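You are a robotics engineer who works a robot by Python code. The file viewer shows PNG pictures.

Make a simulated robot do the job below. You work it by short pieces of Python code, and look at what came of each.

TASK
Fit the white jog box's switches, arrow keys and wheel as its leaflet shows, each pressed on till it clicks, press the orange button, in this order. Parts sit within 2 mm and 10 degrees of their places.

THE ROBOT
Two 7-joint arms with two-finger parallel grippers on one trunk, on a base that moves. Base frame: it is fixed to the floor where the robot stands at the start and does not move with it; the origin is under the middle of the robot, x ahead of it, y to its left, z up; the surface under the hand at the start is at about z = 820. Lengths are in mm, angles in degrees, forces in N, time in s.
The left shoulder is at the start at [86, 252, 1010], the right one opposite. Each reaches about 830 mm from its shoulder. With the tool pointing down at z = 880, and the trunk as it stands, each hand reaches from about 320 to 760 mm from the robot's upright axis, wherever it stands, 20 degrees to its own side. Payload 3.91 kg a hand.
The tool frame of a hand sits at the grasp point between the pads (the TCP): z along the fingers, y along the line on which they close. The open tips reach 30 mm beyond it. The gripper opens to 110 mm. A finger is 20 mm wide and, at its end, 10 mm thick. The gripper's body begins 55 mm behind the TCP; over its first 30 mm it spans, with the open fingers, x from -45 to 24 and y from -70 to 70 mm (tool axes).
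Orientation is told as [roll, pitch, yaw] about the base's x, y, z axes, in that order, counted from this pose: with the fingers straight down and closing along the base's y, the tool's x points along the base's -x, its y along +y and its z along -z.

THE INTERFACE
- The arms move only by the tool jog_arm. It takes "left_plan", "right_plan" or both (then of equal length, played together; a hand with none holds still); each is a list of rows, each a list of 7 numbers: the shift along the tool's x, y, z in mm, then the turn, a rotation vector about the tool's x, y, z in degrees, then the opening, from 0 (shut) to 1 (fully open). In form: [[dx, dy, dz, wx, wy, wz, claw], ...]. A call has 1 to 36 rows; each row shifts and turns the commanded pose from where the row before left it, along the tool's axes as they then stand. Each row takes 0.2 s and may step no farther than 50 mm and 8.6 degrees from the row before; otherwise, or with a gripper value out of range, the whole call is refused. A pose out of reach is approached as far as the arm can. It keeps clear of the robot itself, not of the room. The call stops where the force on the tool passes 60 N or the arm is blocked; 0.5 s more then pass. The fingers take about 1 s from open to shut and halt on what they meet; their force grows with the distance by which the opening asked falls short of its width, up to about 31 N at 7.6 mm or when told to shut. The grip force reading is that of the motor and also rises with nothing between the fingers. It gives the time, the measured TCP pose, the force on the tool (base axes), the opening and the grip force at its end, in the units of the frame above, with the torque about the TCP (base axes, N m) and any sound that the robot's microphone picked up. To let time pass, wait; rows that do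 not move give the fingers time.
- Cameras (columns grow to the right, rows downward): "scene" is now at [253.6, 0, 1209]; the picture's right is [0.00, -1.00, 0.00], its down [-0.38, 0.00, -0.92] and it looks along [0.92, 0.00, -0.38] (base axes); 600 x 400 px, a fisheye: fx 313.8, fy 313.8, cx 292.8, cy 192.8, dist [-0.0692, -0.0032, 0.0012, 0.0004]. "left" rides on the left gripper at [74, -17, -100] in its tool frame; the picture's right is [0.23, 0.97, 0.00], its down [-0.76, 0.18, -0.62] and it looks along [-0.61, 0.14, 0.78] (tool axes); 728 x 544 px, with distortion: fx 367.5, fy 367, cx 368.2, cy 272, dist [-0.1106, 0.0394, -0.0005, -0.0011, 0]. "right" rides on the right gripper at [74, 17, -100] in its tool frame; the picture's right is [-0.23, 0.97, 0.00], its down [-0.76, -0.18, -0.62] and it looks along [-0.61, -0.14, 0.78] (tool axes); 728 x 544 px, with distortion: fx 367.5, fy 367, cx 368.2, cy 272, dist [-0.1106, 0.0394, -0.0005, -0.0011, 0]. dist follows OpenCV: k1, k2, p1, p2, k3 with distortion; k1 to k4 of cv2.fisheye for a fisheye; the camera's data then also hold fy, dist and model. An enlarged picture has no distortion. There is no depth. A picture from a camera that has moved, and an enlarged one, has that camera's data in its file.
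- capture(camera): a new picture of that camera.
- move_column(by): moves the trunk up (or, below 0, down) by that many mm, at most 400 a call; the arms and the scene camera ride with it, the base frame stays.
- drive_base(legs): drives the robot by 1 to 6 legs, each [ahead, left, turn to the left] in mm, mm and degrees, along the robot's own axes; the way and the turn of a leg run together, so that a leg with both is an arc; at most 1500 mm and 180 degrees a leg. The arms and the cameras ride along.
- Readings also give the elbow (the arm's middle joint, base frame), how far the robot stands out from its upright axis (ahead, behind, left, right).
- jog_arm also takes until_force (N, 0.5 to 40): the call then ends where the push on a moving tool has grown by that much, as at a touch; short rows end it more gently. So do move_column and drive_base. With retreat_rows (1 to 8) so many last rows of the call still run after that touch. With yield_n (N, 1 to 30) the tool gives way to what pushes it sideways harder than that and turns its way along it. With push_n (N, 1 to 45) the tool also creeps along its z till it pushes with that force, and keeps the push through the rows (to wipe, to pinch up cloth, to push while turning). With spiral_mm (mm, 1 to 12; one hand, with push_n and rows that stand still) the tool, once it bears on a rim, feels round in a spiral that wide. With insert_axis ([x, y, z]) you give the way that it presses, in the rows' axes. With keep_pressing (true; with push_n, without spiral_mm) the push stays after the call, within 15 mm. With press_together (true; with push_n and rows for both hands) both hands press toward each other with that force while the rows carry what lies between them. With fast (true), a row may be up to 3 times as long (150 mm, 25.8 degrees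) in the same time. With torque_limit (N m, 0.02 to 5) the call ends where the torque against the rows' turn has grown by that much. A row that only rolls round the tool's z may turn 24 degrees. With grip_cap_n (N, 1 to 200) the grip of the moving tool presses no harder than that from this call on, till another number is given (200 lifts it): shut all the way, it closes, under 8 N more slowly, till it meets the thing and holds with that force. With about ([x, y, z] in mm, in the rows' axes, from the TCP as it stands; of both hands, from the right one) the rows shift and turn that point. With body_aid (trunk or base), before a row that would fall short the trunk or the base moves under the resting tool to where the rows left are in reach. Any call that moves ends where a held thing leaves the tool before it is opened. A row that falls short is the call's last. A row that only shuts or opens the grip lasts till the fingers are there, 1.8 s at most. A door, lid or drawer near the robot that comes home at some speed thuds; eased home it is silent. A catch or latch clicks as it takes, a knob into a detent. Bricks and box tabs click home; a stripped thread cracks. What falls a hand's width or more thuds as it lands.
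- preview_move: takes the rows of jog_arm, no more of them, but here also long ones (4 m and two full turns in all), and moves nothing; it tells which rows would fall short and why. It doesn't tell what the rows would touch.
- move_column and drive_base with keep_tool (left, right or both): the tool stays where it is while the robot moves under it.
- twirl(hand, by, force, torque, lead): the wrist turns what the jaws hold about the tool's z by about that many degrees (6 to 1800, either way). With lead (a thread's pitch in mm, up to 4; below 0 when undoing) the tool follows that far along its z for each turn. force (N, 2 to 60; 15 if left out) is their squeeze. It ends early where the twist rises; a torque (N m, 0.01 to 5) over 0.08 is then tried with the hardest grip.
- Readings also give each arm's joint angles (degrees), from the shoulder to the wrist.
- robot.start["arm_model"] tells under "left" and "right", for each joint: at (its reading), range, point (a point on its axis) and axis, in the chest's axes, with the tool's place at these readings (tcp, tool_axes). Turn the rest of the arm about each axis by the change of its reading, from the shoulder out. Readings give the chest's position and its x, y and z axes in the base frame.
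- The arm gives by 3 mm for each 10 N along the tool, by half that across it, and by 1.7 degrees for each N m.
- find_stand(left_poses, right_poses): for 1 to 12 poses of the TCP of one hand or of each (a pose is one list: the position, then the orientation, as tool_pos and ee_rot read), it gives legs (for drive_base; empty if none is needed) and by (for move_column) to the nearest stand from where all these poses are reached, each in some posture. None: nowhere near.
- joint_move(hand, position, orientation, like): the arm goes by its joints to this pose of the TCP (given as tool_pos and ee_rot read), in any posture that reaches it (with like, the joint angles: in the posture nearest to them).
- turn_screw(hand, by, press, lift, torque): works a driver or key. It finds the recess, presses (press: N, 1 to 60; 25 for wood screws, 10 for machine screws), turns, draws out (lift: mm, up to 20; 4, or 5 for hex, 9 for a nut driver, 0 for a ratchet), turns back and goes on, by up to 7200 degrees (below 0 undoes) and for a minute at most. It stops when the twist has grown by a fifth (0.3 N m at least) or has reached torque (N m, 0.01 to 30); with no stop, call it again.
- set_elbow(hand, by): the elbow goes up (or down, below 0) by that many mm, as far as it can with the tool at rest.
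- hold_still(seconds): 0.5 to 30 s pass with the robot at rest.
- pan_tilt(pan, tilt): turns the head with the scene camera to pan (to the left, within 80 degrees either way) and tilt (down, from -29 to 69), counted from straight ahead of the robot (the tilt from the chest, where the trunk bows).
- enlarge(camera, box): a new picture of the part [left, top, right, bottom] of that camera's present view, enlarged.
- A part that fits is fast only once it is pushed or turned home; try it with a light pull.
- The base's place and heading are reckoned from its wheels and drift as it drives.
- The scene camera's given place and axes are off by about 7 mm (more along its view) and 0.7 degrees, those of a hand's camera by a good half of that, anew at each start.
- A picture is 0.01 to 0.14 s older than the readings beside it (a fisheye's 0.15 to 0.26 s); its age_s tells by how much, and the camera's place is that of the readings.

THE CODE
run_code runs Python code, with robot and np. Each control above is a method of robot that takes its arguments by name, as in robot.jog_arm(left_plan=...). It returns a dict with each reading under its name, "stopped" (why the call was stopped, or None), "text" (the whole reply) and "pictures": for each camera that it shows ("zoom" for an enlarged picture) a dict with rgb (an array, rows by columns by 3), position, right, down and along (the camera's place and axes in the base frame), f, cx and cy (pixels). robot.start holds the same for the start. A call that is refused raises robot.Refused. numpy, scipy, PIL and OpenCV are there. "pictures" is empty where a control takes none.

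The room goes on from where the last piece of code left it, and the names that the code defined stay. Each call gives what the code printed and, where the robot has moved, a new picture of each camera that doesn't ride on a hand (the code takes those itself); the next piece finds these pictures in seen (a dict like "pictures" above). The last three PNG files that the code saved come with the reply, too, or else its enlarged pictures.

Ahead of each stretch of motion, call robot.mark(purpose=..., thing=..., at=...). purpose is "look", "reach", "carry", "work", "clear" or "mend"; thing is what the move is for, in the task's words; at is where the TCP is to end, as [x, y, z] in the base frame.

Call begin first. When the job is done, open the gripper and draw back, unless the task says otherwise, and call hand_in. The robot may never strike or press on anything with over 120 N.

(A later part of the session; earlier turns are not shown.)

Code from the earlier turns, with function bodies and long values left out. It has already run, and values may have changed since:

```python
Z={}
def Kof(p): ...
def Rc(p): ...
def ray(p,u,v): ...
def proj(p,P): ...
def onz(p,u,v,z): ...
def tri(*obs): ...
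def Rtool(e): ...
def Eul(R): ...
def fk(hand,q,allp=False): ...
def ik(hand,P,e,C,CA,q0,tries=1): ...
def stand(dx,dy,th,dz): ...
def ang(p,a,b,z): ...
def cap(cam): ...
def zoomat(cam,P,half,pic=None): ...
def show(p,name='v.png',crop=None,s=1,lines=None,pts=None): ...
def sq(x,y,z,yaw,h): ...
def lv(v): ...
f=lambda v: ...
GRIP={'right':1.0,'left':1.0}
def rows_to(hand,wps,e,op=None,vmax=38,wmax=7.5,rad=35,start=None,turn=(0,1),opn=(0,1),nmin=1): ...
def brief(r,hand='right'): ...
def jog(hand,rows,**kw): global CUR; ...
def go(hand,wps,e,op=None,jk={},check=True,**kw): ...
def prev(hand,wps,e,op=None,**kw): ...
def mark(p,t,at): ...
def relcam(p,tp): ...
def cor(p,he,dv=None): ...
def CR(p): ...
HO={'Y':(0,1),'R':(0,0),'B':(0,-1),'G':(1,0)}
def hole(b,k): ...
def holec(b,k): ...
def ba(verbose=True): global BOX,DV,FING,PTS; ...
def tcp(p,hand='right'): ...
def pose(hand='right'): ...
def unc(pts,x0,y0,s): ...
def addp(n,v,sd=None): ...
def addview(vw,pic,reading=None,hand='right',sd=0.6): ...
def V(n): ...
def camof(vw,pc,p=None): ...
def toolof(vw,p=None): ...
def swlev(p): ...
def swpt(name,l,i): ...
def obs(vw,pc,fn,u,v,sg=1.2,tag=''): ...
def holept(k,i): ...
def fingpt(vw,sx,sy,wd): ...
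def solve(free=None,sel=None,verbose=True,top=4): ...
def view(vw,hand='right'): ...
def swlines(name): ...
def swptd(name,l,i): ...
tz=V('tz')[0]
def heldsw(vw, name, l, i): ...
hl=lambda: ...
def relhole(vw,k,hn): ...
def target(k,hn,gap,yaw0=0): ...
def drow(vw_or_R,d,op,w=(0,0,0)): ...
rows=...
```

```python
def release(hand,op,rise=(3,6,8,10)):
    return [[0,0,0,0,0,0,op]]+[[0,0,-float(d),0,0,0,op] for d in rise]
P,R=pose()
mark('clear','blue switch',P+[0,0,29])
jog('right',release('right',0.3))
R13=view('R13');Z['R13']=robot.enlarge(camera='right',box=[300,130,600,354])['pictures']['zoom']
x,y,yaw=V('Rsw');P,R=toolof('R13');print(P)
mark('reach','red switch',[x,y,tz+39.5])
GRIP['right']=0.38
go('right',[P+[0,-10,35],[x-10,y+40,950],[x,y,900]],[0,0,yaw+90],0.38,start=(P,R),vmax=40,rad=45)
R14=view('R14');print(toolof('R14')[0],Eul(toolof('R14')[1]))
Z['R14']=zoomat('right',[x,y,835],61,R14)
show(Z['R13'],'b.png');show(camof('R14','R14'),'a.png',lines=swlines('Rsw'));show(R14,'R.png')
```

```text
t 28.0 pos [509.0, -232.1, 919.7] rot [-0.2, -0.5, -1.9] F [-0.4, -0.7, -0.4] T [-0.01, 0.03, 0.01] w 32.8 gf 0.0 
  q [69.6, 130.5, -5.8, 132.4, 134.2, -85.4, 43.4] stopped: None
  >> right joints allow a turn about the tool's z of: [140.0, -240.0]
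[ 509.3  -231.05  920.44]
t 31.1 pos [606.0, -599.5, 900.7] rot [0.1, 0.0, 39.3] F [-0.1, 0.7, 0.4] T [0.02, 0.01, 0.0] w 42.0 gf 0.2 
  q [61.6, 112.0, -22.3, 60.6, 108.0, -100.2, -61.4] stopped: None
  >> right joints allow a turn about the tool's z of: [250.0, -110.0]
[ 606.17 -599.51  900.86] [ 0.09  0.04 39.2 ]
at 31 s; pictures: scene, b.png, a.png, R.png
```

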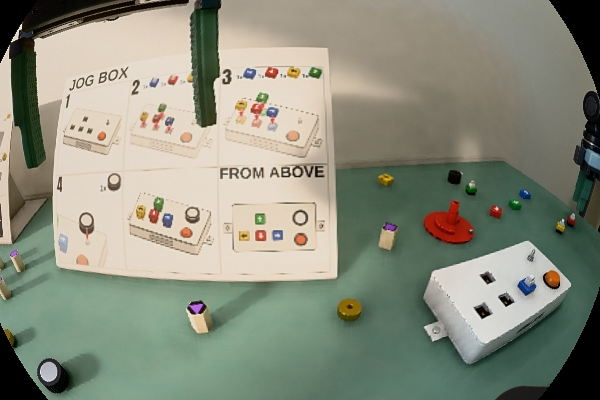

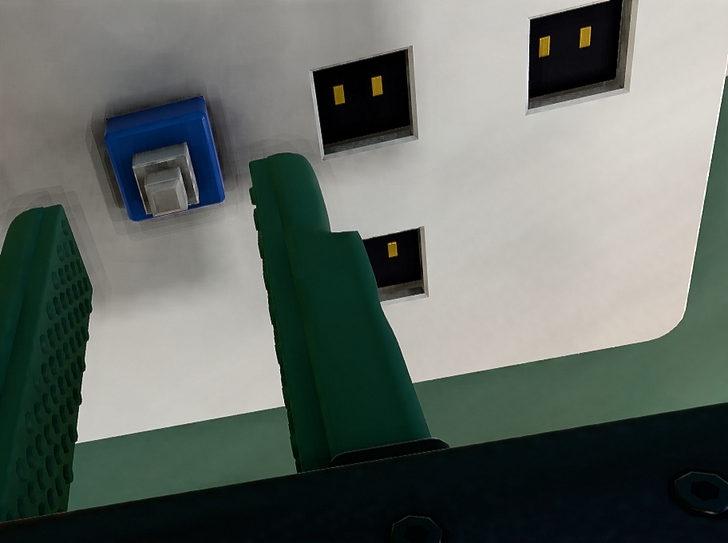

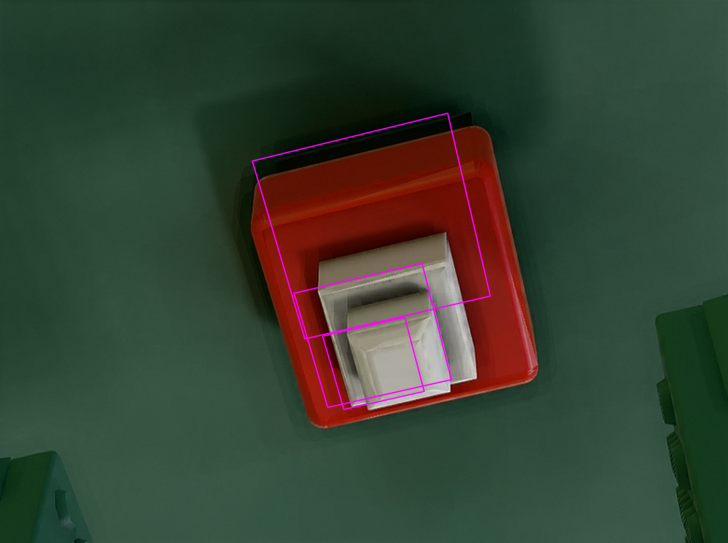

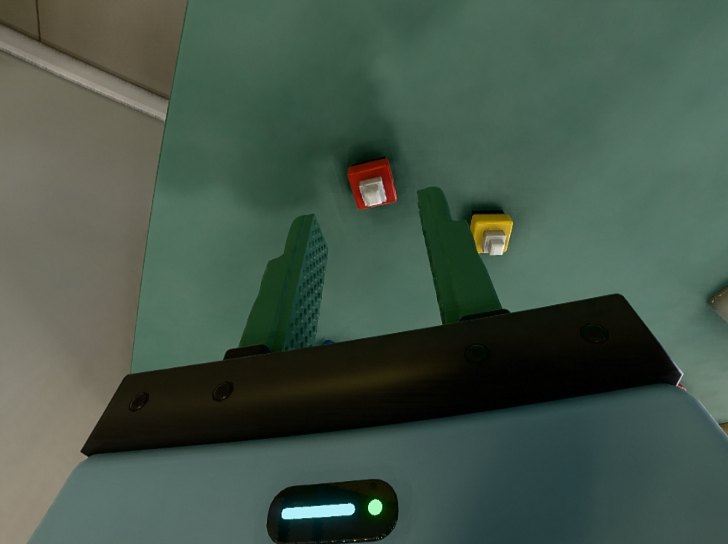

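```python
for l,i,u,v in [(0,1,470,112),(3,2,320,262),(3,1,445,232),(4,2,318,291),(4,1,444,262),(4,0,476,378),(4,3,351,406),(6,0,450,391),(6,3,369,410)]:obs('R14','R14',swpt('Rsw',l,(i+1)%4),u,v,2,'R%d%d'%(l,i))
Z['R14y']=zoomat('right',np.r_[V('Ysw')[:2],835],61,R14);show(Z['R14y'],'c.png')
solve(verbose=['heright','box','tz','Rsw','Ysw','dvR14'])
x,y,yaw=V('Rsw');tz=V('tz')[0]
P,R=toolof('R14')
go('right',[[x,y,885],[x,y,tz+40]],[0,0,yaw+90],0.38,start=(P,R),vmax=6,jk=dict(until_force=4),turn=(0,0.5))
R15=view('R15');print(toolof('R15')[0],Eul(toolof('R15')[1]))
Z['R15']=robot.enlarge(camera='right',box=[285,165,455,292])['pictures']['zoom']
show(camof('R15','R15'),'a.png',lines=swlines('Rsw'))
```

```text
heright [ 0.06 -0.55  0.47  0.67 -0.36 -6.77] sd [0.09 0.1  0.08 0.28 0.33 0.6 ]
box [ 510.2  -188.81  859.41   -1.54   10.16   42.02] sd [0.51 0.41 0.89 0.1  0.04 0.15]
tz [820.54] sd [0.76]
Ysw [ 604.92 -525.3    26.77] sd [0.59 0.48 0.47]
Rsw [ 606.66 -597.96  -50.4 ] sd [0.65 0.6  0.33]
dvR14 [-0.01 -0.01 -0.01  0.02 -0.14 -0.16] sd [0.08 0.08 0.08 0.52 0.57 0.52]
rms 0.82 [('R5', 'B63', np.float64(3.9)), ('R5', 'B31', np.float64(2.4)), ('R5', 'B01', np.float64(2.3)), ('R9b', 'hB52', np.float64(1.9))]
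t 33.4 pos [607.6, -599.3, 860.0] rot [0.1, -0.1, 39.7] F [1.2, 0.3, -0.5] T [0.02, -0.03, -0.03] w 42.0 gf 0.0 
  q [68.3, 110.3, -31.6, 65.4, 107.3, -95.4, -59.8] stopped: None
  >> right joints allow a turn about the tool's z of: [250.0, -110.0]
[ 607.86 -598.67  860.2 ] [ 0.11 -0.02 39.69]
at 33 s; pictures: scene, c.png, a.png
```

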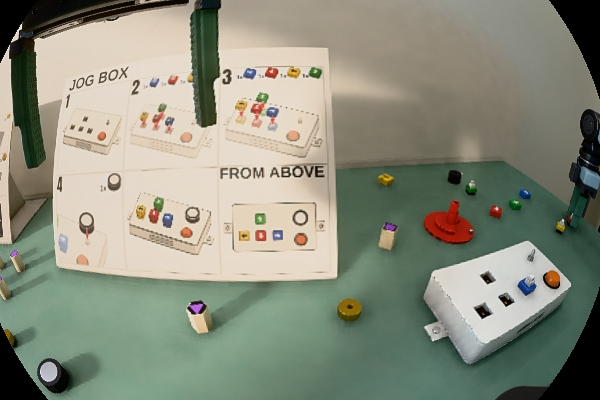

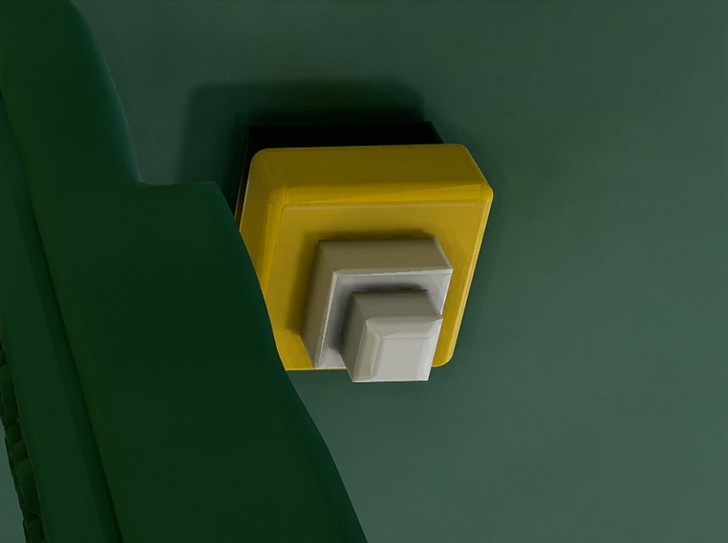

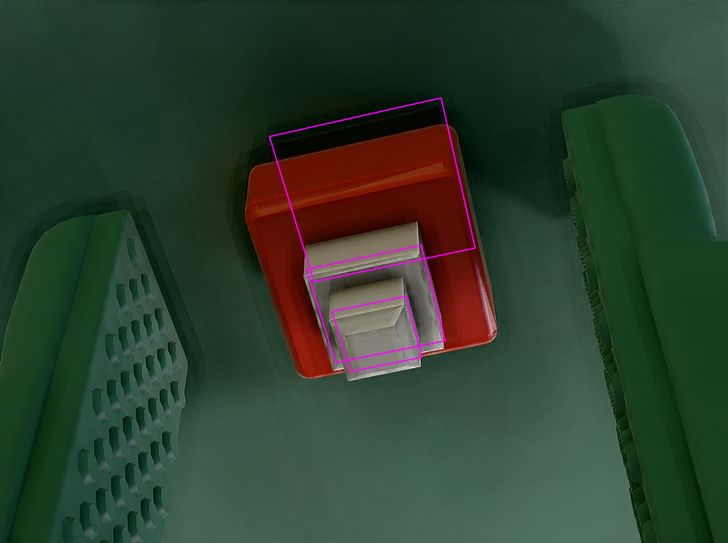

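```python
jog('right',[[0,0,0,0,0,0,0]])
R16=view('R16');print(toolof('R16')[0],Eul(toolof('R16')[1]))
Z['R16']=robot.enlarge(camera='right',box=[310,175,432,266])['pictures']['zoom']
for l,i,u,v in [(0,2,249,126),(0,1,430,121),(3,2,320,240),(3,1,434,238),(4,2,333,270),(4,1,453,269),(5,2,353,292),(5,1,426,290),(6,2,365,320),(6,1,443,319),(6,0,428,380),(6,3,353,381)]:obs('R14','R14y',swpt('Ysw',l,i),u,v,1.5,'Y%d%d'%(l,i))
```

```text
t 34.2 pos [607.7, -599.2, 860.1] rot [0.1, -0.1, 39.7] F [0.4, -0.1, 0.0] T [-0.03, 0.0, 0.03] w 20.1 gf 31.0 
  q [68.3, 110.3, -31.6, 65.4, 107.3, -95.4, -59.8] stopped: None
  >> left_mean force: [0.05, -0.01, -0.07]
  >> right_mean force: [0.06, -0.24, 0.02]
  >> right joints allow a turn about the tool's z of: [250.0, -110.0]
[ 607.97 -598.57  860.31] [ 0.1  -0.04 39.7 ]
at 34 s; pictures: scene, 126_zoom.png
```

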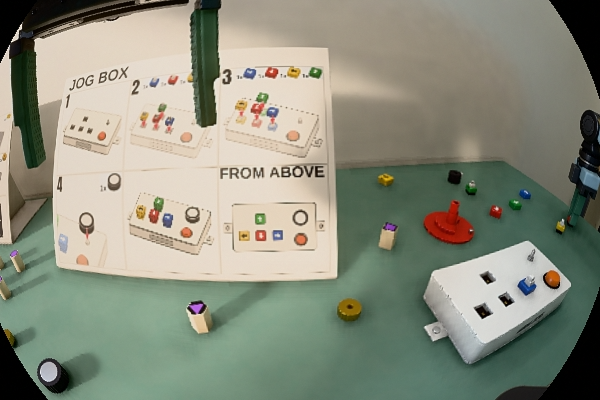

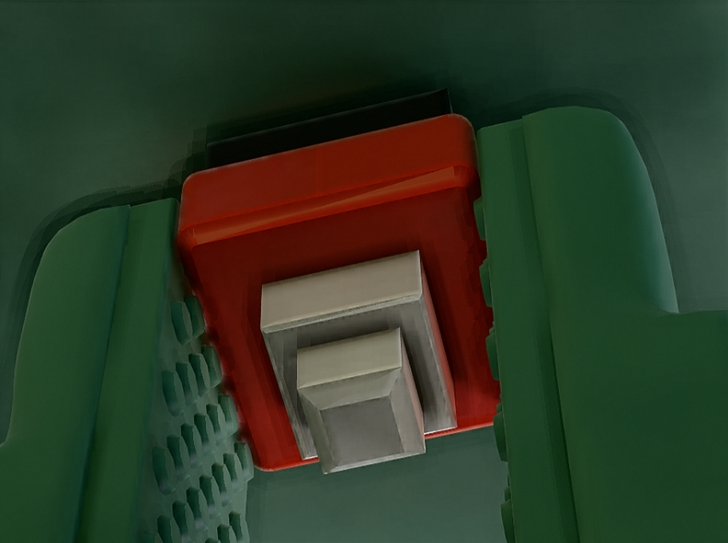

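```python
addp('hR',[0,0,39.7,0],[3,0.3,0.7,1])
for l,i,u,v in [(0,2,208,142),(0,1,447,88),(3,2,263,283),(3,1,419,250),(4,2,261,329),(4,1,420,296),(4,0,457,428),(4,3,303,459),(5,2,298,350),(5,1,399,327),(6,2,297,389),(6,1,401,368),(6,0,425,452),(6,3,324,474),(7,2,319,410),(7,1,388,396)]:obs('R16','R16',heldsw('R16','hR',l,i),u,v,1.5,'hR%d%d'%(l,i))
solve(['hR'],lambda o:o[0]=='R16')
P,R=toolof('R16');T,e=target('R','hR',16)
mark('carry','red switch',target('R','hR',-7)[0])
go('right',[P+[0,0,70],[540,-340,962],T+[0,0,42],T],e,0,start=(P,R),vmax=38)
R17=view('R17');print(T,toolof('R17')[0],Eul(toolof('R17')[1]))
Z['R17']=robot.enlarge(camera='right',box=[305,155,435,252])['pictures']['zoom']
Z['R17c']=robot.enlarge(camera='right',box=[400,130,530,227])['pictures']['zoom']
Z['R17d']=zoomat('right',hole(V('box'),'B')+[0,0,10],61,R17)
```

```text
hR [-0.02  0.07 38.99  0.46] sd [0.22 0.06 0.36 0.25]
rms 1.07 [('R16', 'hR01', np.float64(2.3)), ('R16', 'hR02', np.float64(2.1)), ('R16', 'hR71', np.float64(1.1)), ('R16', 'hR61', np.float64(1.1))]
t 37.8 pos [508.1, -189.3, 912.6] rot [0.0, -0.1, -1.9] F [-0.4, -0.2, -0.3] T [-0.02, -0.03, -0.02] w 20.1 gf 31.3 
  q [60.9, 130.2, 5.0, 134.9, 136.2, -82.0, 51.5] stopped: None
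  >> right joints allow a turn about the tool's z of: [130.0, -240.0]
[ 510.18 -188.88  914.4 ] [ 508.43 -189.25  912.9 ] [-0.21 -0.03 -1.82]
at 38 s; pictures: scene, 130_zoom.png, 131_zoom.png, 132_zoom.png
```

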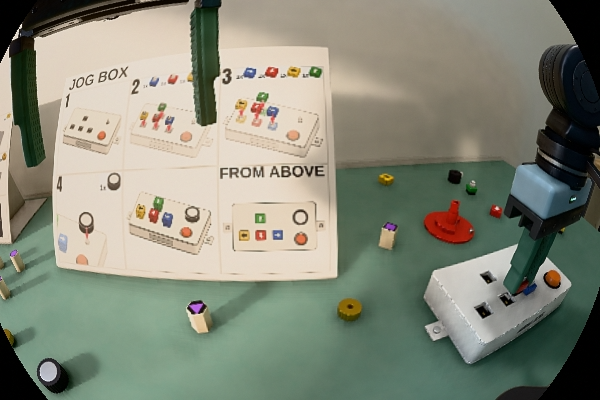

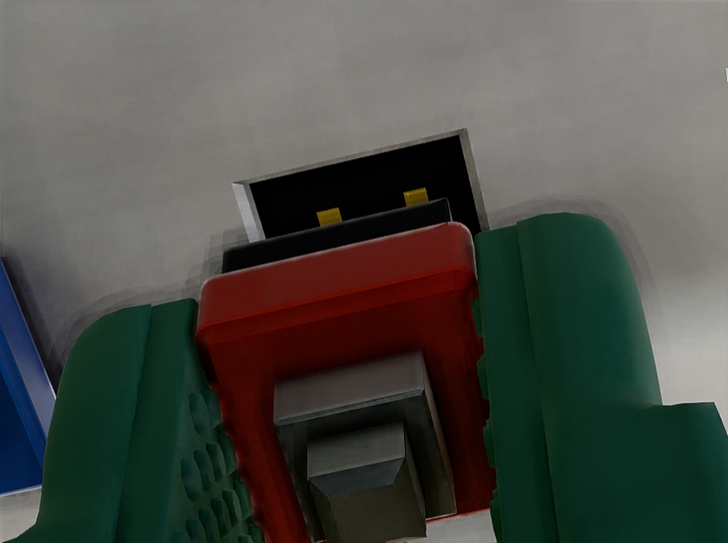

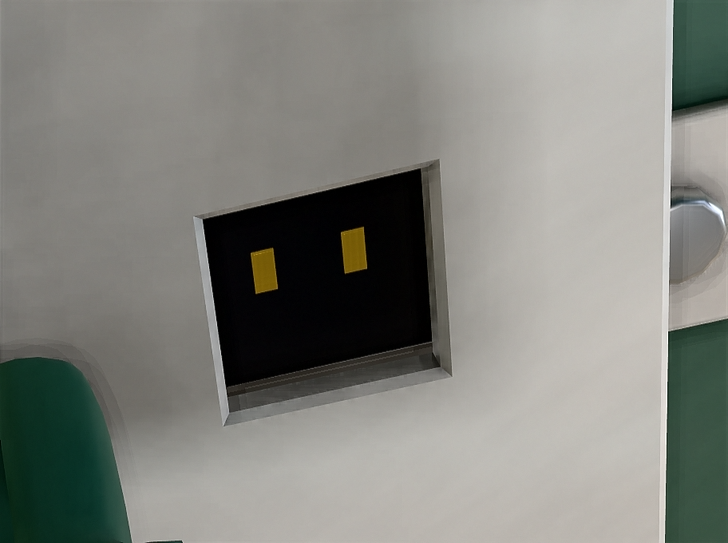

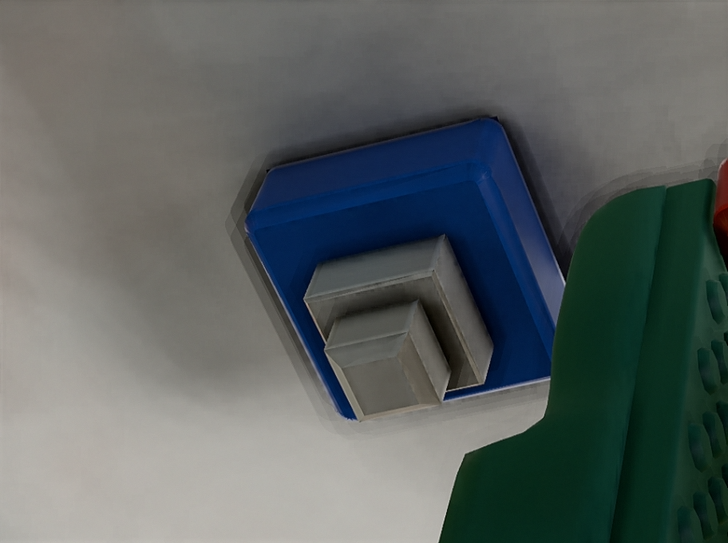

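```python
addp('seat',[7],1)
for k in HO:addp('in'+k,[0,0,0],[0.15,0.15,0.7])
def seated(k,l,i):
    def f(p):
        h,z=swlev(p)[l];c=hole(p['box'],k);d=p['in'+k];return sq(c[0]+d[0],c[1]+d[1],c[2]-p['seat'][0]+z,p['box'][3]+d[2],h)[i]
    return f
for pc,k,i,u,v in [('R17','R',2,232,183),('R17','R',1,467,128),('R17c','Y',2,193,216),('R17c','Y',1,439,159),('R17c','Y',0,452,376),('R17c','Y',3,223,426)]:obs('R17',pc,holept(k,i),u,v,1.2,k+str(i))
for l,i,u,v in [(3,2,318,265),(3,1,444,234),(3,0,493,346),(4,2,304,299),(4,1,432,268),(4,0,484,383),(5,2,335,321),(5,1,418,299),(6,2,324,350),(6,1,409,330),(6,0,442,403),(6,3,360,421)]:obs('R17','R17d',seated('B',l,i),u,v,1.5,'sB%d%d'%(l,i))
for l,i,u,v in [(0,2,224,250),(0,1,447,197),(3,2,275,381),(3,1,421,350),(4,2,273,423),(4,1,423,392),(4,0,456,513),(5,2,308,441),(5,1,403,421),(6,2,307,478),(6,1,405,457)]:obs('R17','R17',heldsw('R17','hR',l,i),u,v,1.5,'hR%d%d'%(l,i))
solve(verbose=['heright','box','hR','seat','inB','dvR17'])
print(relhole('R17','R','hR'))
T,e=target('R','hR',2.5)
go('right',[T],e,0,start=toolof('R17'),vmax=4.5,jk=dict(until_force=3))
R18=view('R18');print(T,toolof('R18')[0])
Z['R18']=robot.enlarge(camera='right',box=[305,155,435,252])['pictures']['zoom']
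Z['R18c']=robot.enlarge(camera='right',box=[405,135,535,232])['pictures']['zoom']
```

```text
heright [ 0.08 -0.49  0.53  0.48 -0.37 -6.62] sd [0.09 0.08 0.07 0.22 0.31 0.53]
box [ 510.37 -188.83  859.33   -1.56   10.16   42.03] sd [0.45 0.34 0.73 0.09 0.03 0.12]
hR [-0.2   0.01 39.27  0.53] sd [0.3  0.1  0.48 0.22]
dvR17 [ 0.05  0.08 -0.02 -0.81  0.03 -0.03] sd [0.08 0.09 0.06 0.37 0.38 0.37]
seat [6.72] sd [0.3]
inB [ 0.01 -0.01  0.58] sd [0.13 0.12 0.36]
rms 0.93 [('R5', 'B63', np.float64(4.0)), ('R17d', 'sB52', np.float64(3.2)), ('R5', 'B31', np.float64(2.6)), ('R5', 'B01', np.float64(2.4))]
(array([  2.4 ,   0.38, -14.45]), array([-0.16,  0.05, -1.83]))
t 39.1 pos [510.9, -189.5, 900.9] rot [-0.1, 0.0, -2.4] F [0.3, -0.6, -0.1] T [0.0, 0.0, 0.01] w 20.1 gf 31.0 
  q [59.6, 129.9, 4.1, 136.0, 134.6, -80.1, 52.5] stopped: None
  >> right joints allow a turn about the tool's z of: [130.0, -240.0]
[ 510.17 -188.83  901.1 ] [ 511.06 -189.09  900.92]
at 39 s; pictures: scene, 136_zoom.png, 137_zoom.png
```

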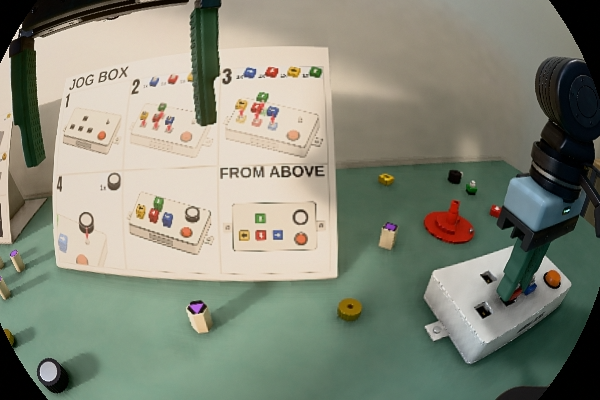

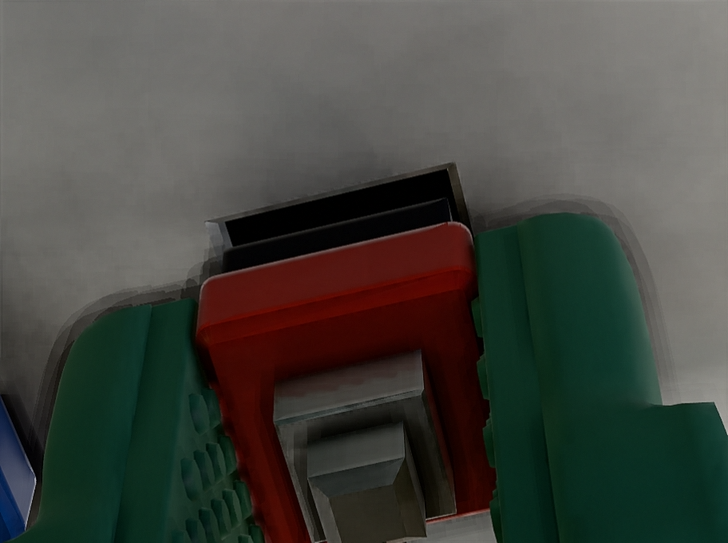

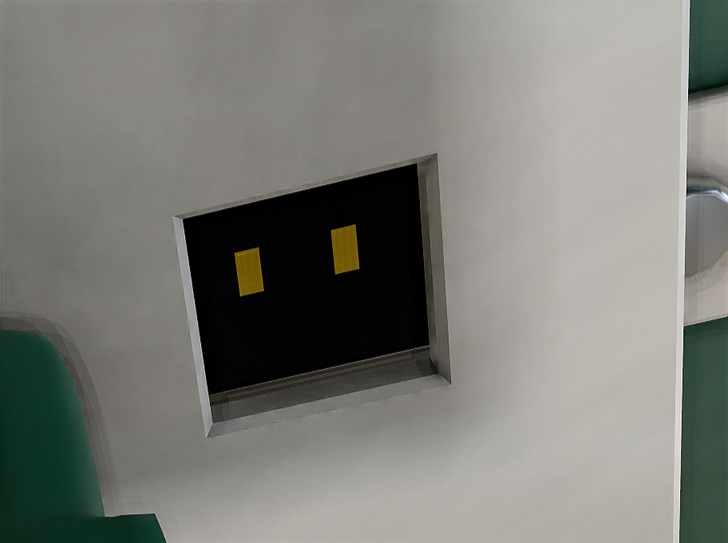

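```python
for pc,k,i,u,v in [('R18','R',2,205,221),('R18','R',1,455,162),('R18c','Y',2,173,216),('R18c','Y',1,437,153),('R18c','Y',0,451,384),('R18c','Y',3,207,438)]:obs('R18',pc,holept(k,i),u,v,1.2,k+str(i))
solve(['dvR18'],lambda o:o[0]=='R18')
d,e=relhole('R18','R','hR');print(d,e)
mark('work','red switch',target('R','hR',-7)[0])
c=np.array([d[0]+0.4,d[1],0])
if np.linalg.norm(c)<1.8:
    jog('right',[drow('R18',c*0.7+[0,0,-0.6],0),drow('R18',c*0.3+[0,0,-0.9],0),drow('R18',[0,0,-1.2],0)],until_force=5)
    jog('right',[[0,0,0,0,0,0,0]]*3,push_n=25,spiral_mm=2)
    R19=view('R19');print(toolof('R19')[0])
    Z['R19']=robot.enlarge(camera='right',box=[305,155,435,252])['pictures']['zoom']
    Z['S19']=zoomat('scene',hole(V('box'),'R')+[0,0,10],25)
```

```text
dvR18 [ 0.02  0.02  0.02 -0.5   0.16  0.03] sd [0.07 0.07 0.06 0.22 0.22 0.24]
rms 0.28 [('R18c', 'Y3', np.float64(0.4)), ('R18', 'R1', np.float64(0.3)), ('R18', 'R2', np.float64(0.3)), ('R18c', 'Y0', np.float64(0.2))]
[-0.39 -0.24 -2.35] [-0.21  0.19 -2.3 ]
t 40.1 pos [510.3, -189.9, 899.4] rot [-0.1, 0.0, -2.4] F [0.2, -0.9, 0.0] T [0.02, 0.02, -0.02] w 20.1 gf 31.3 
  q [59.4, 129.8, 3.9, 136.2, 134.2, -79.8, 52.7] stopped: None
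  >> right joints allow a turn about the tool's z of: [130.0, -240.0]
t 42.5 pos [510.4, -189.2, 891.8] rot [0.2, 0.0, -2.3] F [-2.7, -1.3, 2.7] T [0.0, 0.1, 0.02] w 20.1 gf 31.0 
  q [59.7, 128.9, 2.9, 137.1, 133.2, -79.0, 53.1] stopped: stopped in row 3 (right hand): it sank and bears again, or is held from two sides; the commanded pose is now the measured one
  >> left_mean force: [-0.16, -0.03, -0.08]
  >> right_mean force: [-1.35, -0.73, 9.02]
  >> right joints allow a turn about the tool's z of: [130.0, -240.0]
  >> the right tool went since the first touch: [-0.3, -0.3, -6.2]
  >> heard: snap
  >> stopped in row 3 (right hand): it sank and bears again, or is held from two sides; the commanded pose is now the measured one
[ 511.03 -188.97  891.68]
at 43 s; pictures: scene, 142_zoom.png, 144_zoom.png
```

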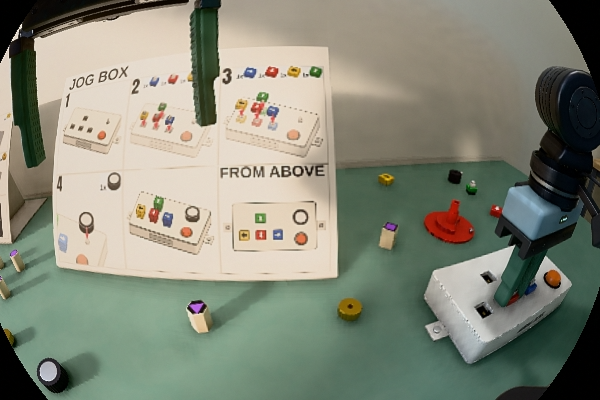

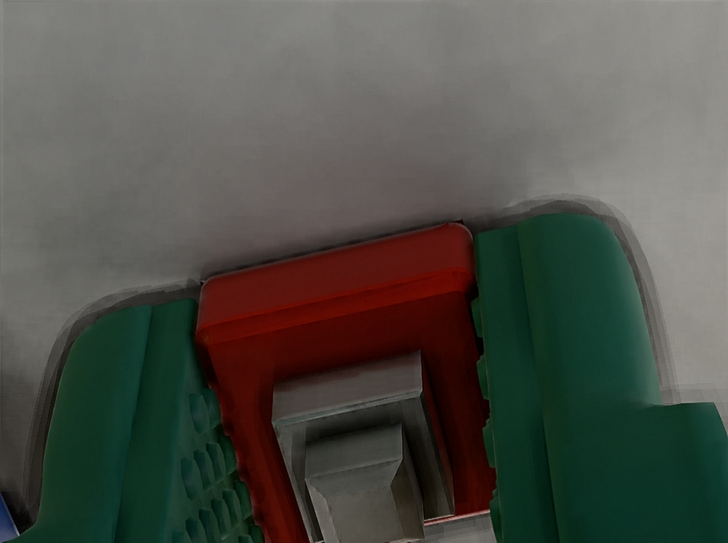

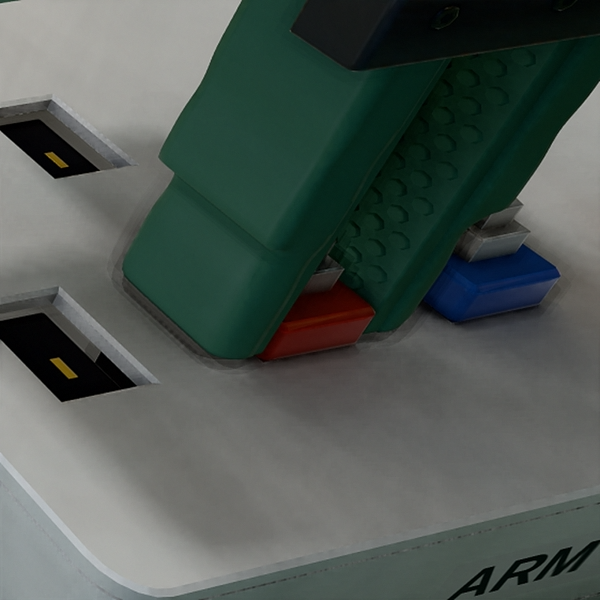

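```python
def pullcheck(hand='right',d=2.8):
    r=jog(hand,[[0,0,-d*0.55,0,0,0,0],[0,0,-d*0.45,0,0,0,0],[0,0,0,0,0,0,0],[0,0,0,0,0,0,0]])
    return r[hand+'_mean force'][2]
fz=pullcheck()
if fz<-2.5:
    P,R=pose();mark('clear','red switch',P+[0,0,29])
    jog('right',release('right',0.27))
    x,y,yaw=V('Ysw');P,R=pose();tz=V('tz')[0]
    mark('reach','yellow switch',[x,y,tz+39.5]);GRIP['right']=0.38
    go('right',[P+[0,-10,35],[x-10,y+40,950],[x,y,900]],[0,0,yaw],0.38,start=(P,R),vmax=40,rad=45)
    R20=view('R20');print(toolof('R20')[0],Eul(toolof('R20')[1]))
    Z['R20']=zoomat('right',[x,y,835],61,R20)
    show(camof('R20','R20'),'a.png',lines=swlines('Ysw'));show(R20,'R.png')
```

```text
t 43.4 pos [510.5, -189.2, 891.9] rot [0.3, 0.1, -2.3] F [-3.6, 1.3, -4.2] T [0.0, 0.03, 0.0] w 20.1 gf 31.4 
  q [59.7, 128.9, 2.9, 137.1, 133.3, -79.0, 53.1] stopped: None
  >> left_mean force: [-0.01, 0.37, 0.49]
  >> right_mean force: [-2.71, 1.18, -5.01]
  >> right joints allow a turn about the tool's z of: [130.0, -240.0]
t 45.5 pos [510.9, -190.4, 919.6] rot [0.2, 0.0, -2.3] F [-0.2, -0.8, -0.5] T [0.0, 0.0, 0.01] w 29.7 gf 0.1 
  q [60.9, 130.1, 5.6, 133.5, 136.9, -83.2, 51.3] stopped: None
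  >> right joints allow a turn about the tool's z of: [130.0, -240.0]
t 48.6 pos [605.6, -526.0, 901.6] rot [0.2, 0.0, 26.7] F [0.4, 0.1, 0.9] T [0.01, 0.01, 0.02] w 41.9 gf 0.1 
  q [71.9, 114.7, -27.8, 80.2, 110.1, -99.0, -33.4] stopped: None
  >> right joints allow a turn about the tool's z of: [230.0, -140.0]
[ 606.11 -525.05  901.68] [ 0.16 -0.01 26.76]
at 49 s; pictures: scene, a.png, R.png
```

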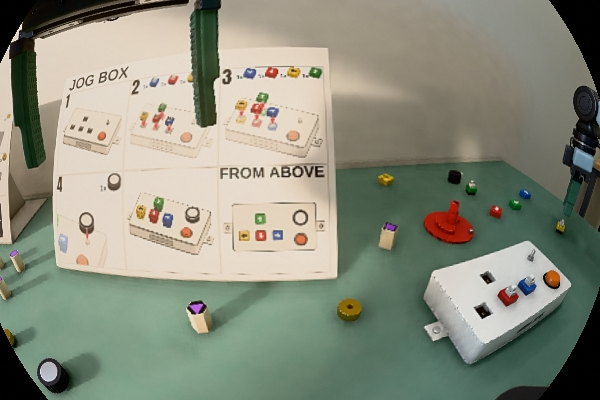

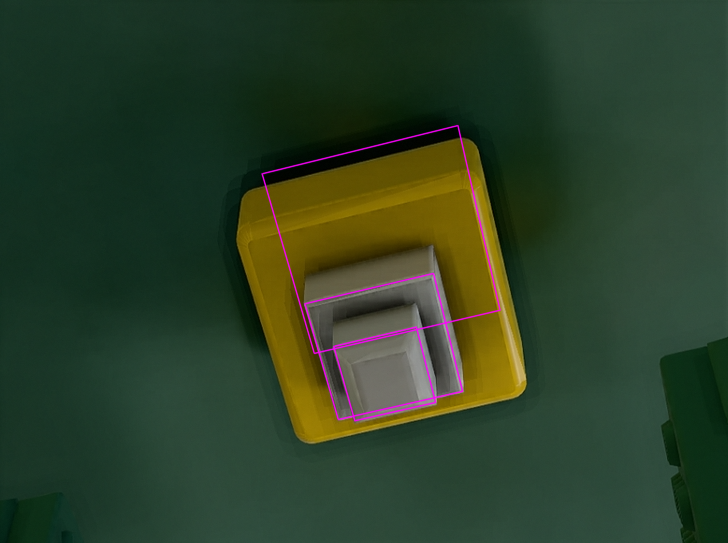

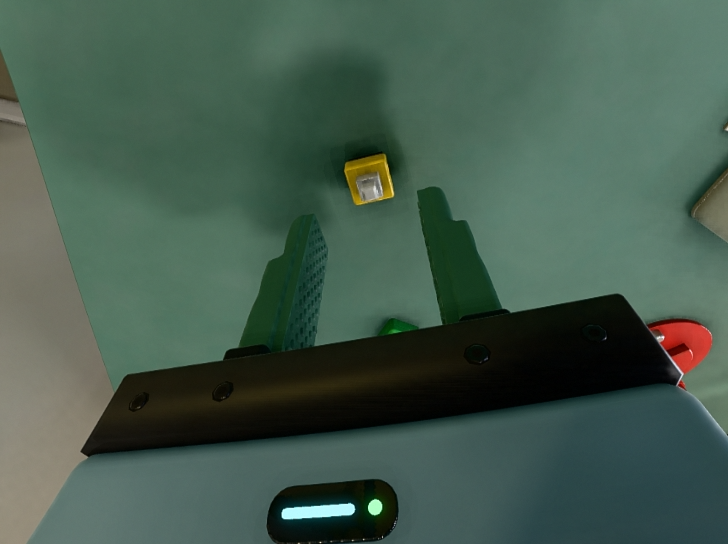

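```python
r=go('right',[[x,y,885],[x,y,tz+39.7]],[0,0,yaw],0.38,start=toolof('R20'),vmax=6,jk=dict(until_force=4),turn=(0,0.5))
P,R=pose();z=(P[2]+r['right_tool_pos'][2])/2;print(P,z)
if r['stopped'] is None and abs(z-tz-39.7)<1.6:
    jog('right',[[0,0,0,0,0,0,0]])
R21=view('R21');print(toolof('R21')[0],Eul(toolof('R21')[1]))
Z['R21']=robot.enlarge(camera='right',box=[310,175,432,266])['pictures']['zoom']
```

```text
t 51.0 pos [602.9, -525.1, 858.6] rot [0.1, -0.1, 26.6] F [0.4, -1.4, -0.7] T [0.0, 0.06, 0.01] w 41.9 gf 0.0 
  q [76.6, 114.4, -37.4, 84.6, 109.6, -93.0, -32.5] stopped: None
  >> right joints allow a turn about the tool's z of: [230.0, -140.0]
[ 604.25 -524.93  858.61] 858.6062140020349
t 51.5 pos [603.0, -525.0, 858.5] rot [0.2, -0.1, 27.1] F [-1.0, -0.4, 0.0] T [0.01, 0.01, 0.0] w 19.9 gf 30.9 
  q [76.7, 114.4, -37.4, 84.6, 109.5, -93.0, -32.8] stopped: None
  >> left_mean force: [-0.2, 0.39, -0.08]
  >> right_mean force: [-0.13, 0.06, 0.3]
  >> right joints allow a turn about the tool's z of: [230.0, -140.0]
[ 603.56 -525.11  858.75] [ 0.18 -0.05 27.16]
at 52 s; pictures: scene, 158_zoom.png
```

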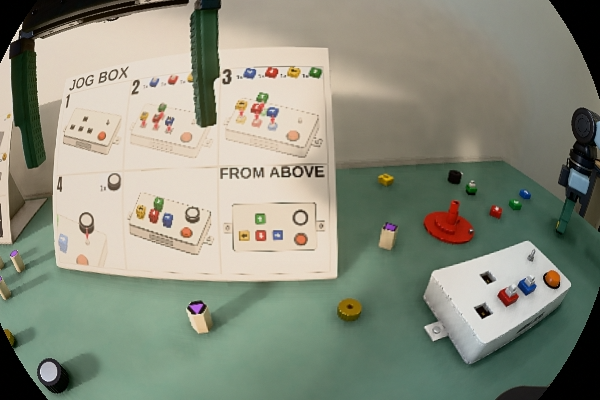

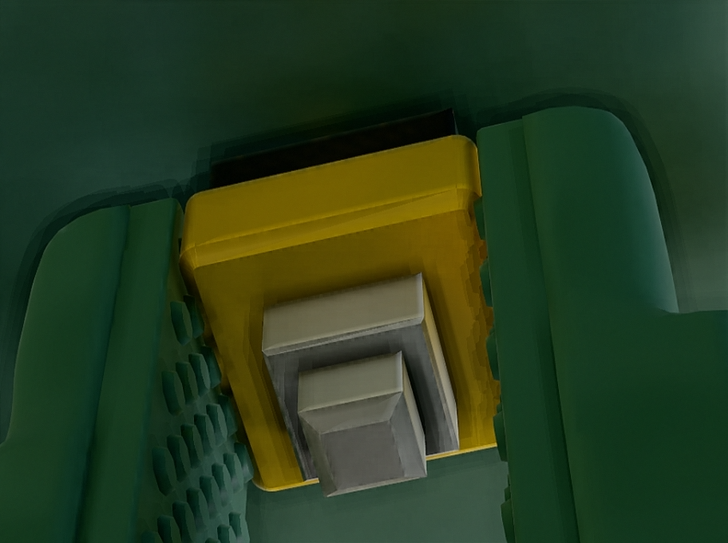

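```python
addp('hY',[0,0,38.2,0],[3,0.3,0.7,1])
for l,i,u,v in [(0,2,213,163),(0,1,453,108),(3,2,265,308),(3,1,420,273),(4,2,262,351),(4,1,422,318),(4,0,459,448),(4,3,305,480),(5,2,300,373),(5,1,401,351),(6,2,298,412),(6,1,402,390),(6,0,426,475),(6,3,326,497),(7,2,320,433),(7,1,389,420)]:obs('R21','R21',heldsw('R21','hY',l,i),u,v,1.5,'hY%d%d'%(l,i))
solve(['hY'],lambda o:o[0]=='R21')
P,R=toolof('R21');T,e=target('Y','hY',16)
prev('right',[P+[0,0,70],[540,-300,962],T+[0,0,42],T,T-[0,0,24]],e,0,start=(P,R),vmax=38)
mark('carry','yellow switch',target('Y','hY',-7)[0])
go('right',[P+[0,0,70],[540,-300,962],T+[0,0,42],T],e,0,start=(P,R),vmax=38)
R22=view('R22');print(T,toolof('R22')[0],Eul(toolof('R22')[1]))
Z['R22']=robot.enlarge(camera='right',box=[305,155,435,252])['pictures']['zoom']
Z['R22d']=zoomat('right',hole(V('box'),'R')+[0,0,10],61,R22)
Z['R22e']=zoomat('right',hole(V('box'),'B')+[0,0,10],61,R22)
```

```text
hY [-1.2  -0.11 38.14  0.39] sd [0.21 0.06 0.33 0.24]
rms 0.9 [('R21', 'hY40', np.float64(1.4)), ('R21', 'hY52', np.float64(1.3)), ('R21', 'hY63', np.float64(1.3)), ('R21', 'hY42', np.float64(1.3))]
16 rows every row is in reach
t 55.2 pos [511.9, -146.0, 909.9] rot [-0.2, 0.0, -2.4] F [0.0, 0.5, -0.3] T [0.0, 0.01, -0.01] w 19.9 gf 31.2 
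  q [48.4, 129.4, 19.9, 134.9, 136.7, -80.3, 61.4] stopped: None
  >> right joints allow a turn about the tool's z of: [120.0, -250.0]
[ 510.33 -146.67  913.47] [ 512.68 -145.29  910.42] [-0.22  0.1  -2.34]
at 55 s; pictures: scene, 163_zoom.png, 164_zoom.png, 165_zoom.png
```

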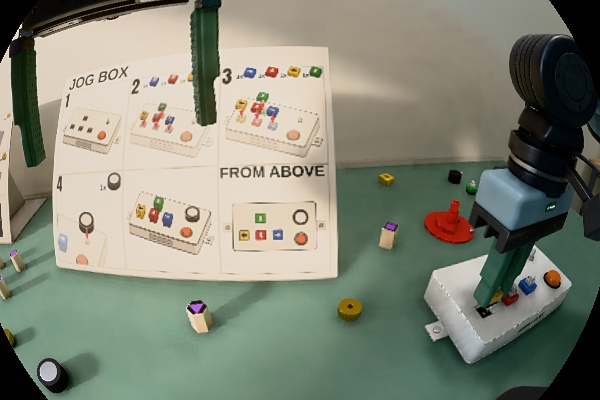

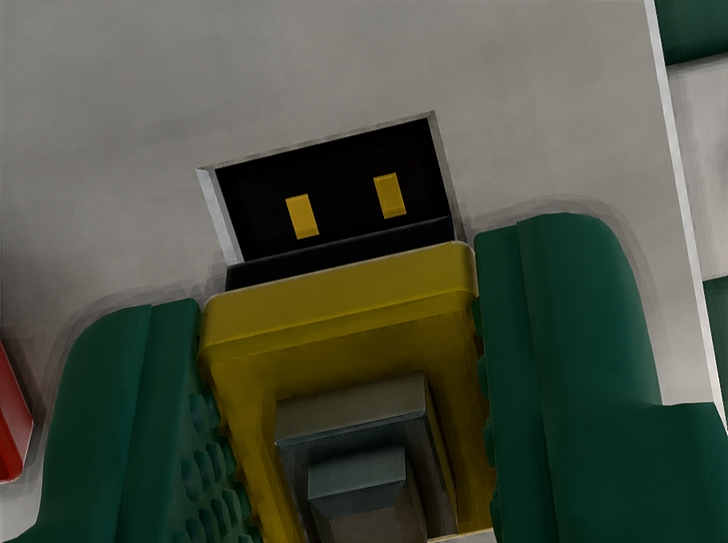

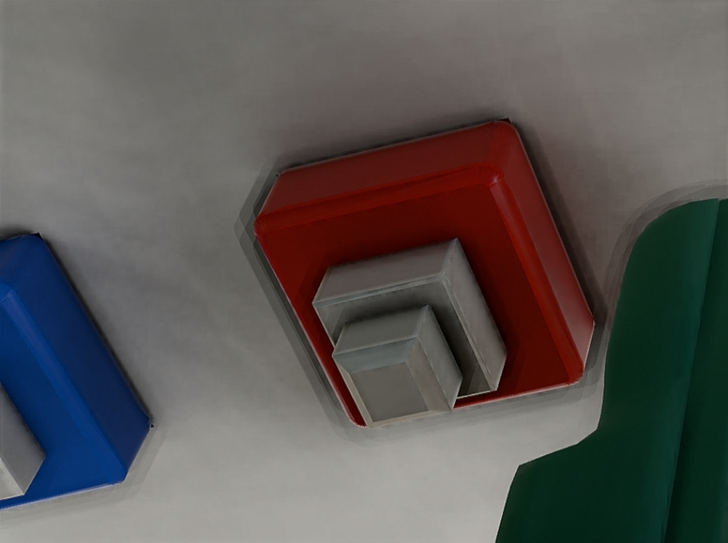

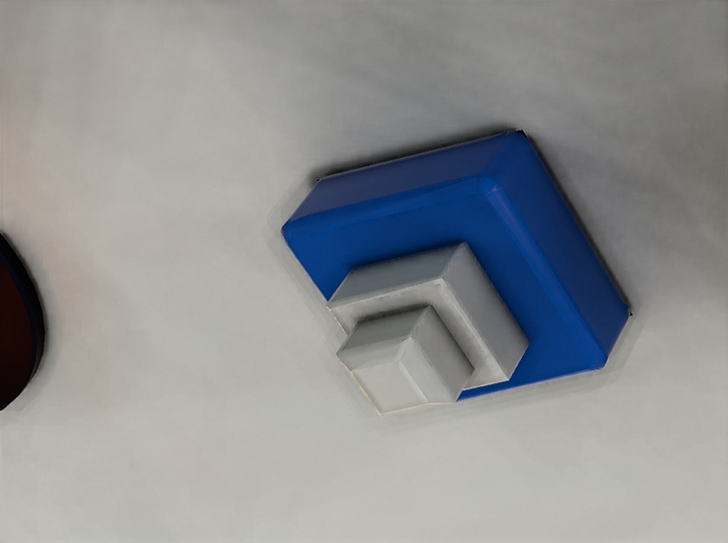

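```python
for pc,k,i,u,v in [('R22','Y',2,195,168),('R22','Y',1,435,110),('R22e','B',1,523,129),('R22e','B',0,633,315),('R22e','B',2,316,180)]:obs('R22',pc,holept(k,i),u,v,1.5,k+str(i))
for l,i,u,v in [(3,2,328,268),(3,1,458,237),(3,0,507,351),(4,2,313,303),(4,1,444,272),(4,0,497,390),(5,1,429,304),(6,2,332,355),(6,1,417,335),(6,0,452,409),(6,3,368,427)]:obs('R22','R22d',seated('R',l,i),u,v,1.5,'sR%d%d'%(l,i))
for l,i,u,v in [(3,2,351,270),(3,1,466,241),(3,0,529,343),(4,2,326,305),(4,1,441,278),(4,0,508,380),(5,1,432,304),(5,0,474,369),(6,2,336,354),(6,1,411,336),(6,0,456,402)]:obs('R22','R22e',seated('B',l,i),u,v,1.5,'sB%d%d'%(l,i))
for l,i,u,v in [(0,2,228,266),(0,1,453,215),(3,2,277,402),(3,1,423,371),(4,2,275,444),(4,1,425,413),(5,2,309,464),(5,1,404,445),(6,2,308,501),(6,1,406,480)]:obs('R22','R22',heldsw('R22','hY',l,i),u,v,1.5,'hY%d%d'%(l,i))
solve(verbose=['heright','box','hY','seat','inB','inR','dvR22','tz'])
print(relhole('R22','Y','hY'))
T,e=target('Y','hY',2.5)
go('right',[T],e,0,start=toolof('R22'),vmax=4,jk=dict(until_force=3))
R23=view('R23');print(T,toolof('R23')[0])
Z['R23']=robot.enlarge(camera='right',box=[305,155,435,252])['pictures']['zoom']
Z['R23d']=zoomat('right',hole(V('box'),'R')+[0,0,10],61,R23)
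```

```text
heright [ 0.05 -0.51  0.54  0.53 -0.43 -6.71] sd [0.08 0.07 0.07 0.2  0.3  0.49]
box [ 510.35 -188.92  859.57   -1.58   10.16   41.97] sd [0.38 0.27 0.59 0.09 0.03 0.1 ]
tz [820.31] sd [0.56]
seat [6.81] sd [0.19]
inR [ 0.01  0.01 -0.39] sd [0.09 0.08 0.34]
inB [ 0.04 -0.    0.37] sd [0.09 0.1  0.28]
hY [-1.18 -0.09 38.01  0.29] sd [0.28 0.1  0.43 0.22]
dvR22 [ 0.02  0.07 -0.01 -0.84 -0.87 -0.47] sd [0.07 0.08 0.06 0.34 0.36 0.34]
rms 0.96 [('R5', 'B63', np.float64(4.0)), ('R17d', 'sB52', np.float64(3.4)), ('R22', 'hY51', np.float64(3.0)), ('R5', 'B31', np.float64(2.9))]
(array([ -2.03,  -1.27, -12.78]), array([-0.2 ,  0.17, -2.34]))
t 56.5 pos [509.0, -147.1, 901.2] rot [-0.1, 0.0, -1.8] F [-0.5, 0.5, 0.8] T [0.0, 0.04, -0.02] w 19.9 gf 30.7 
  q [48.6, 128.6, 18.9, 136.5, 135.5, -79.5, 61.6] stopped: None
  >> right joints allow a turn about the tool's z of: [120.0, -250.0]
[ 510.34 -146.83  900.09] [ 509.15 -146.84  901.79]
at 56 s; pictures: scene, 169_zoom.png, 170_zoom.png
```

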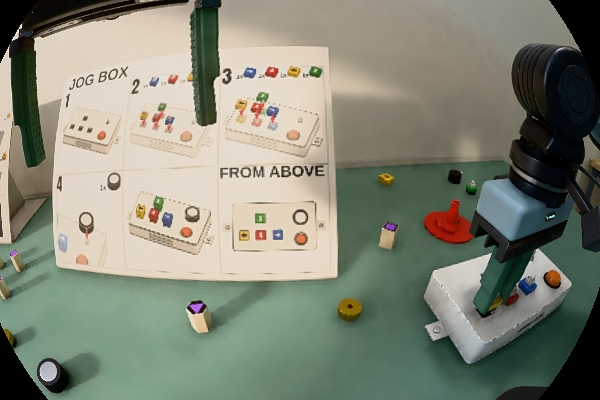

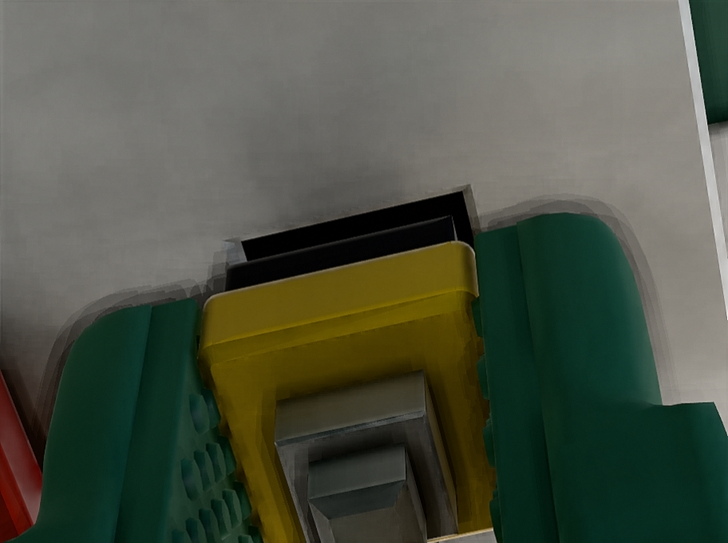

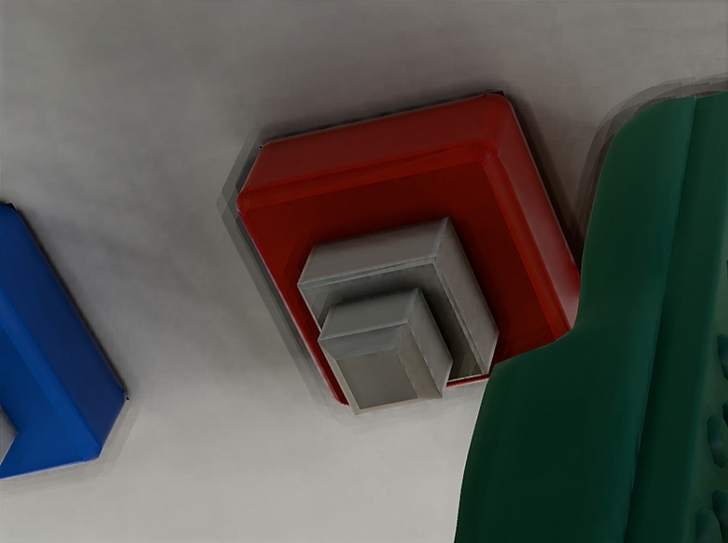

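```python
for pc,k,i,u,v in [('R23','Y',2,223,241),('R23','Y',1,470,184),('R23d','R',1,503,91),('R23d','R',2,259,146),('R23d','B',0,128,399)]:obs('R23',pc,holept(k,i),u,v,1.5,k+str(i))
for l,i,u,v in [(3,2,313,247),(3,1,447,216),(3,0,499,333),(4,2,297,285),(4,1,434,256),(4,0,488,374),(5,1,418,287),(6,2,318,341),(6,1,406,321),(6,0,442,396),(6,3,355,414)]:obs('R23','R23d',seated('R',l,i),u,v,1.5,'sR%d%d'%(l,i))
solve(['dvR23'],lambda o:o[0]=='R23')
d,e=relhole('R23','Y','hY');print(d,e)
mark('work','yellow switch',target('Y','hY',-7)[0])
c=np.array([d[0],d[1],0])
if np.linalg.norm(c)<1.9:
    jog('right',[drow('R23',c*0.7+[0,0,-1],0),drow('R23',c*0.3+[0,0,-1.4],0),drow('R23',[0,0,d[2]+2.0],0)],until_force=5)
    jog('right',[[0,0,0,0,0,0,0]]*3,push_n=25,spiral_mm=2)
    R24=view('R24');print(toolof('R24')[0])
    Z['R24']=robot.enlarge(camera='right',box=[305,155,435,252])['pictures']['zoom']
    Z['S24']=zoomat('scene',hole(V('box'),'Y')+[0,0,10],25)
```

```text
dvR23 [-0.01  0.02  0.02  0.23 -0.6  -0.81] sd [0.07 0.07 0.06 0.22 0.21 0.24]
rms 0.91 [('R23d', 'sR32', np.float64(1.6)), ('R23d', 'sR30', np.float64(1.3)), ('R23d', 'sR51', np.float64(1.3)), ('R23d', 'sR41', np.float64(1.2))]
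[ 0.84  0.5  -3.97] [-0.27  0.01 -1.86]
t 57.5 pos [511.6, -146.7, 896.4] rot [-0.1, 0.0, -1.8] F [-0.3, 0.4, -0.1] T [-0.02, 0.04, -0.01] w 19.9 gf 30.6 
  q [47.9, 128.7, 18.8, 136.8, 134.9, -78.7, 61.8] stopped: None
  >> right joints allow a turn about the tool's z of: [120.0, -250.0]
t 60.2 pos [511.2, -146.2, 890.1] rot [0.0, 0.0, -1.8] F [-1.1, -0.3, 3.7] T [-0.02, 0.02, -0.02] w 19.8 gf 31.0 
  q [47.6, 128.1, 18.0, 137.6, 133.8, -77.8, 62.2] stopped: stopped in row 3 (right hand): it sank and bears again, or is held from two sides; the commanded pose is now the measured one
  >> left_mean force: [0.03, 0.01, 0.15]
  >> right_mean force: [0.11, -1.49, 8.6]
  >> right joints allow a turn about the tool's z of: [120.0, -250.0]
  >> the right tool went since the first touch: [0.0, -0.7, -6.0]
  >> stopped in row 3 (right hand): it sank and bears again, or is held from two sides; the commanded pose is now the measured one
[ 511.15 -145.98  890.43]
at 60 s; pictures: scene, 175_zoom.png, 177_zoom.png
```

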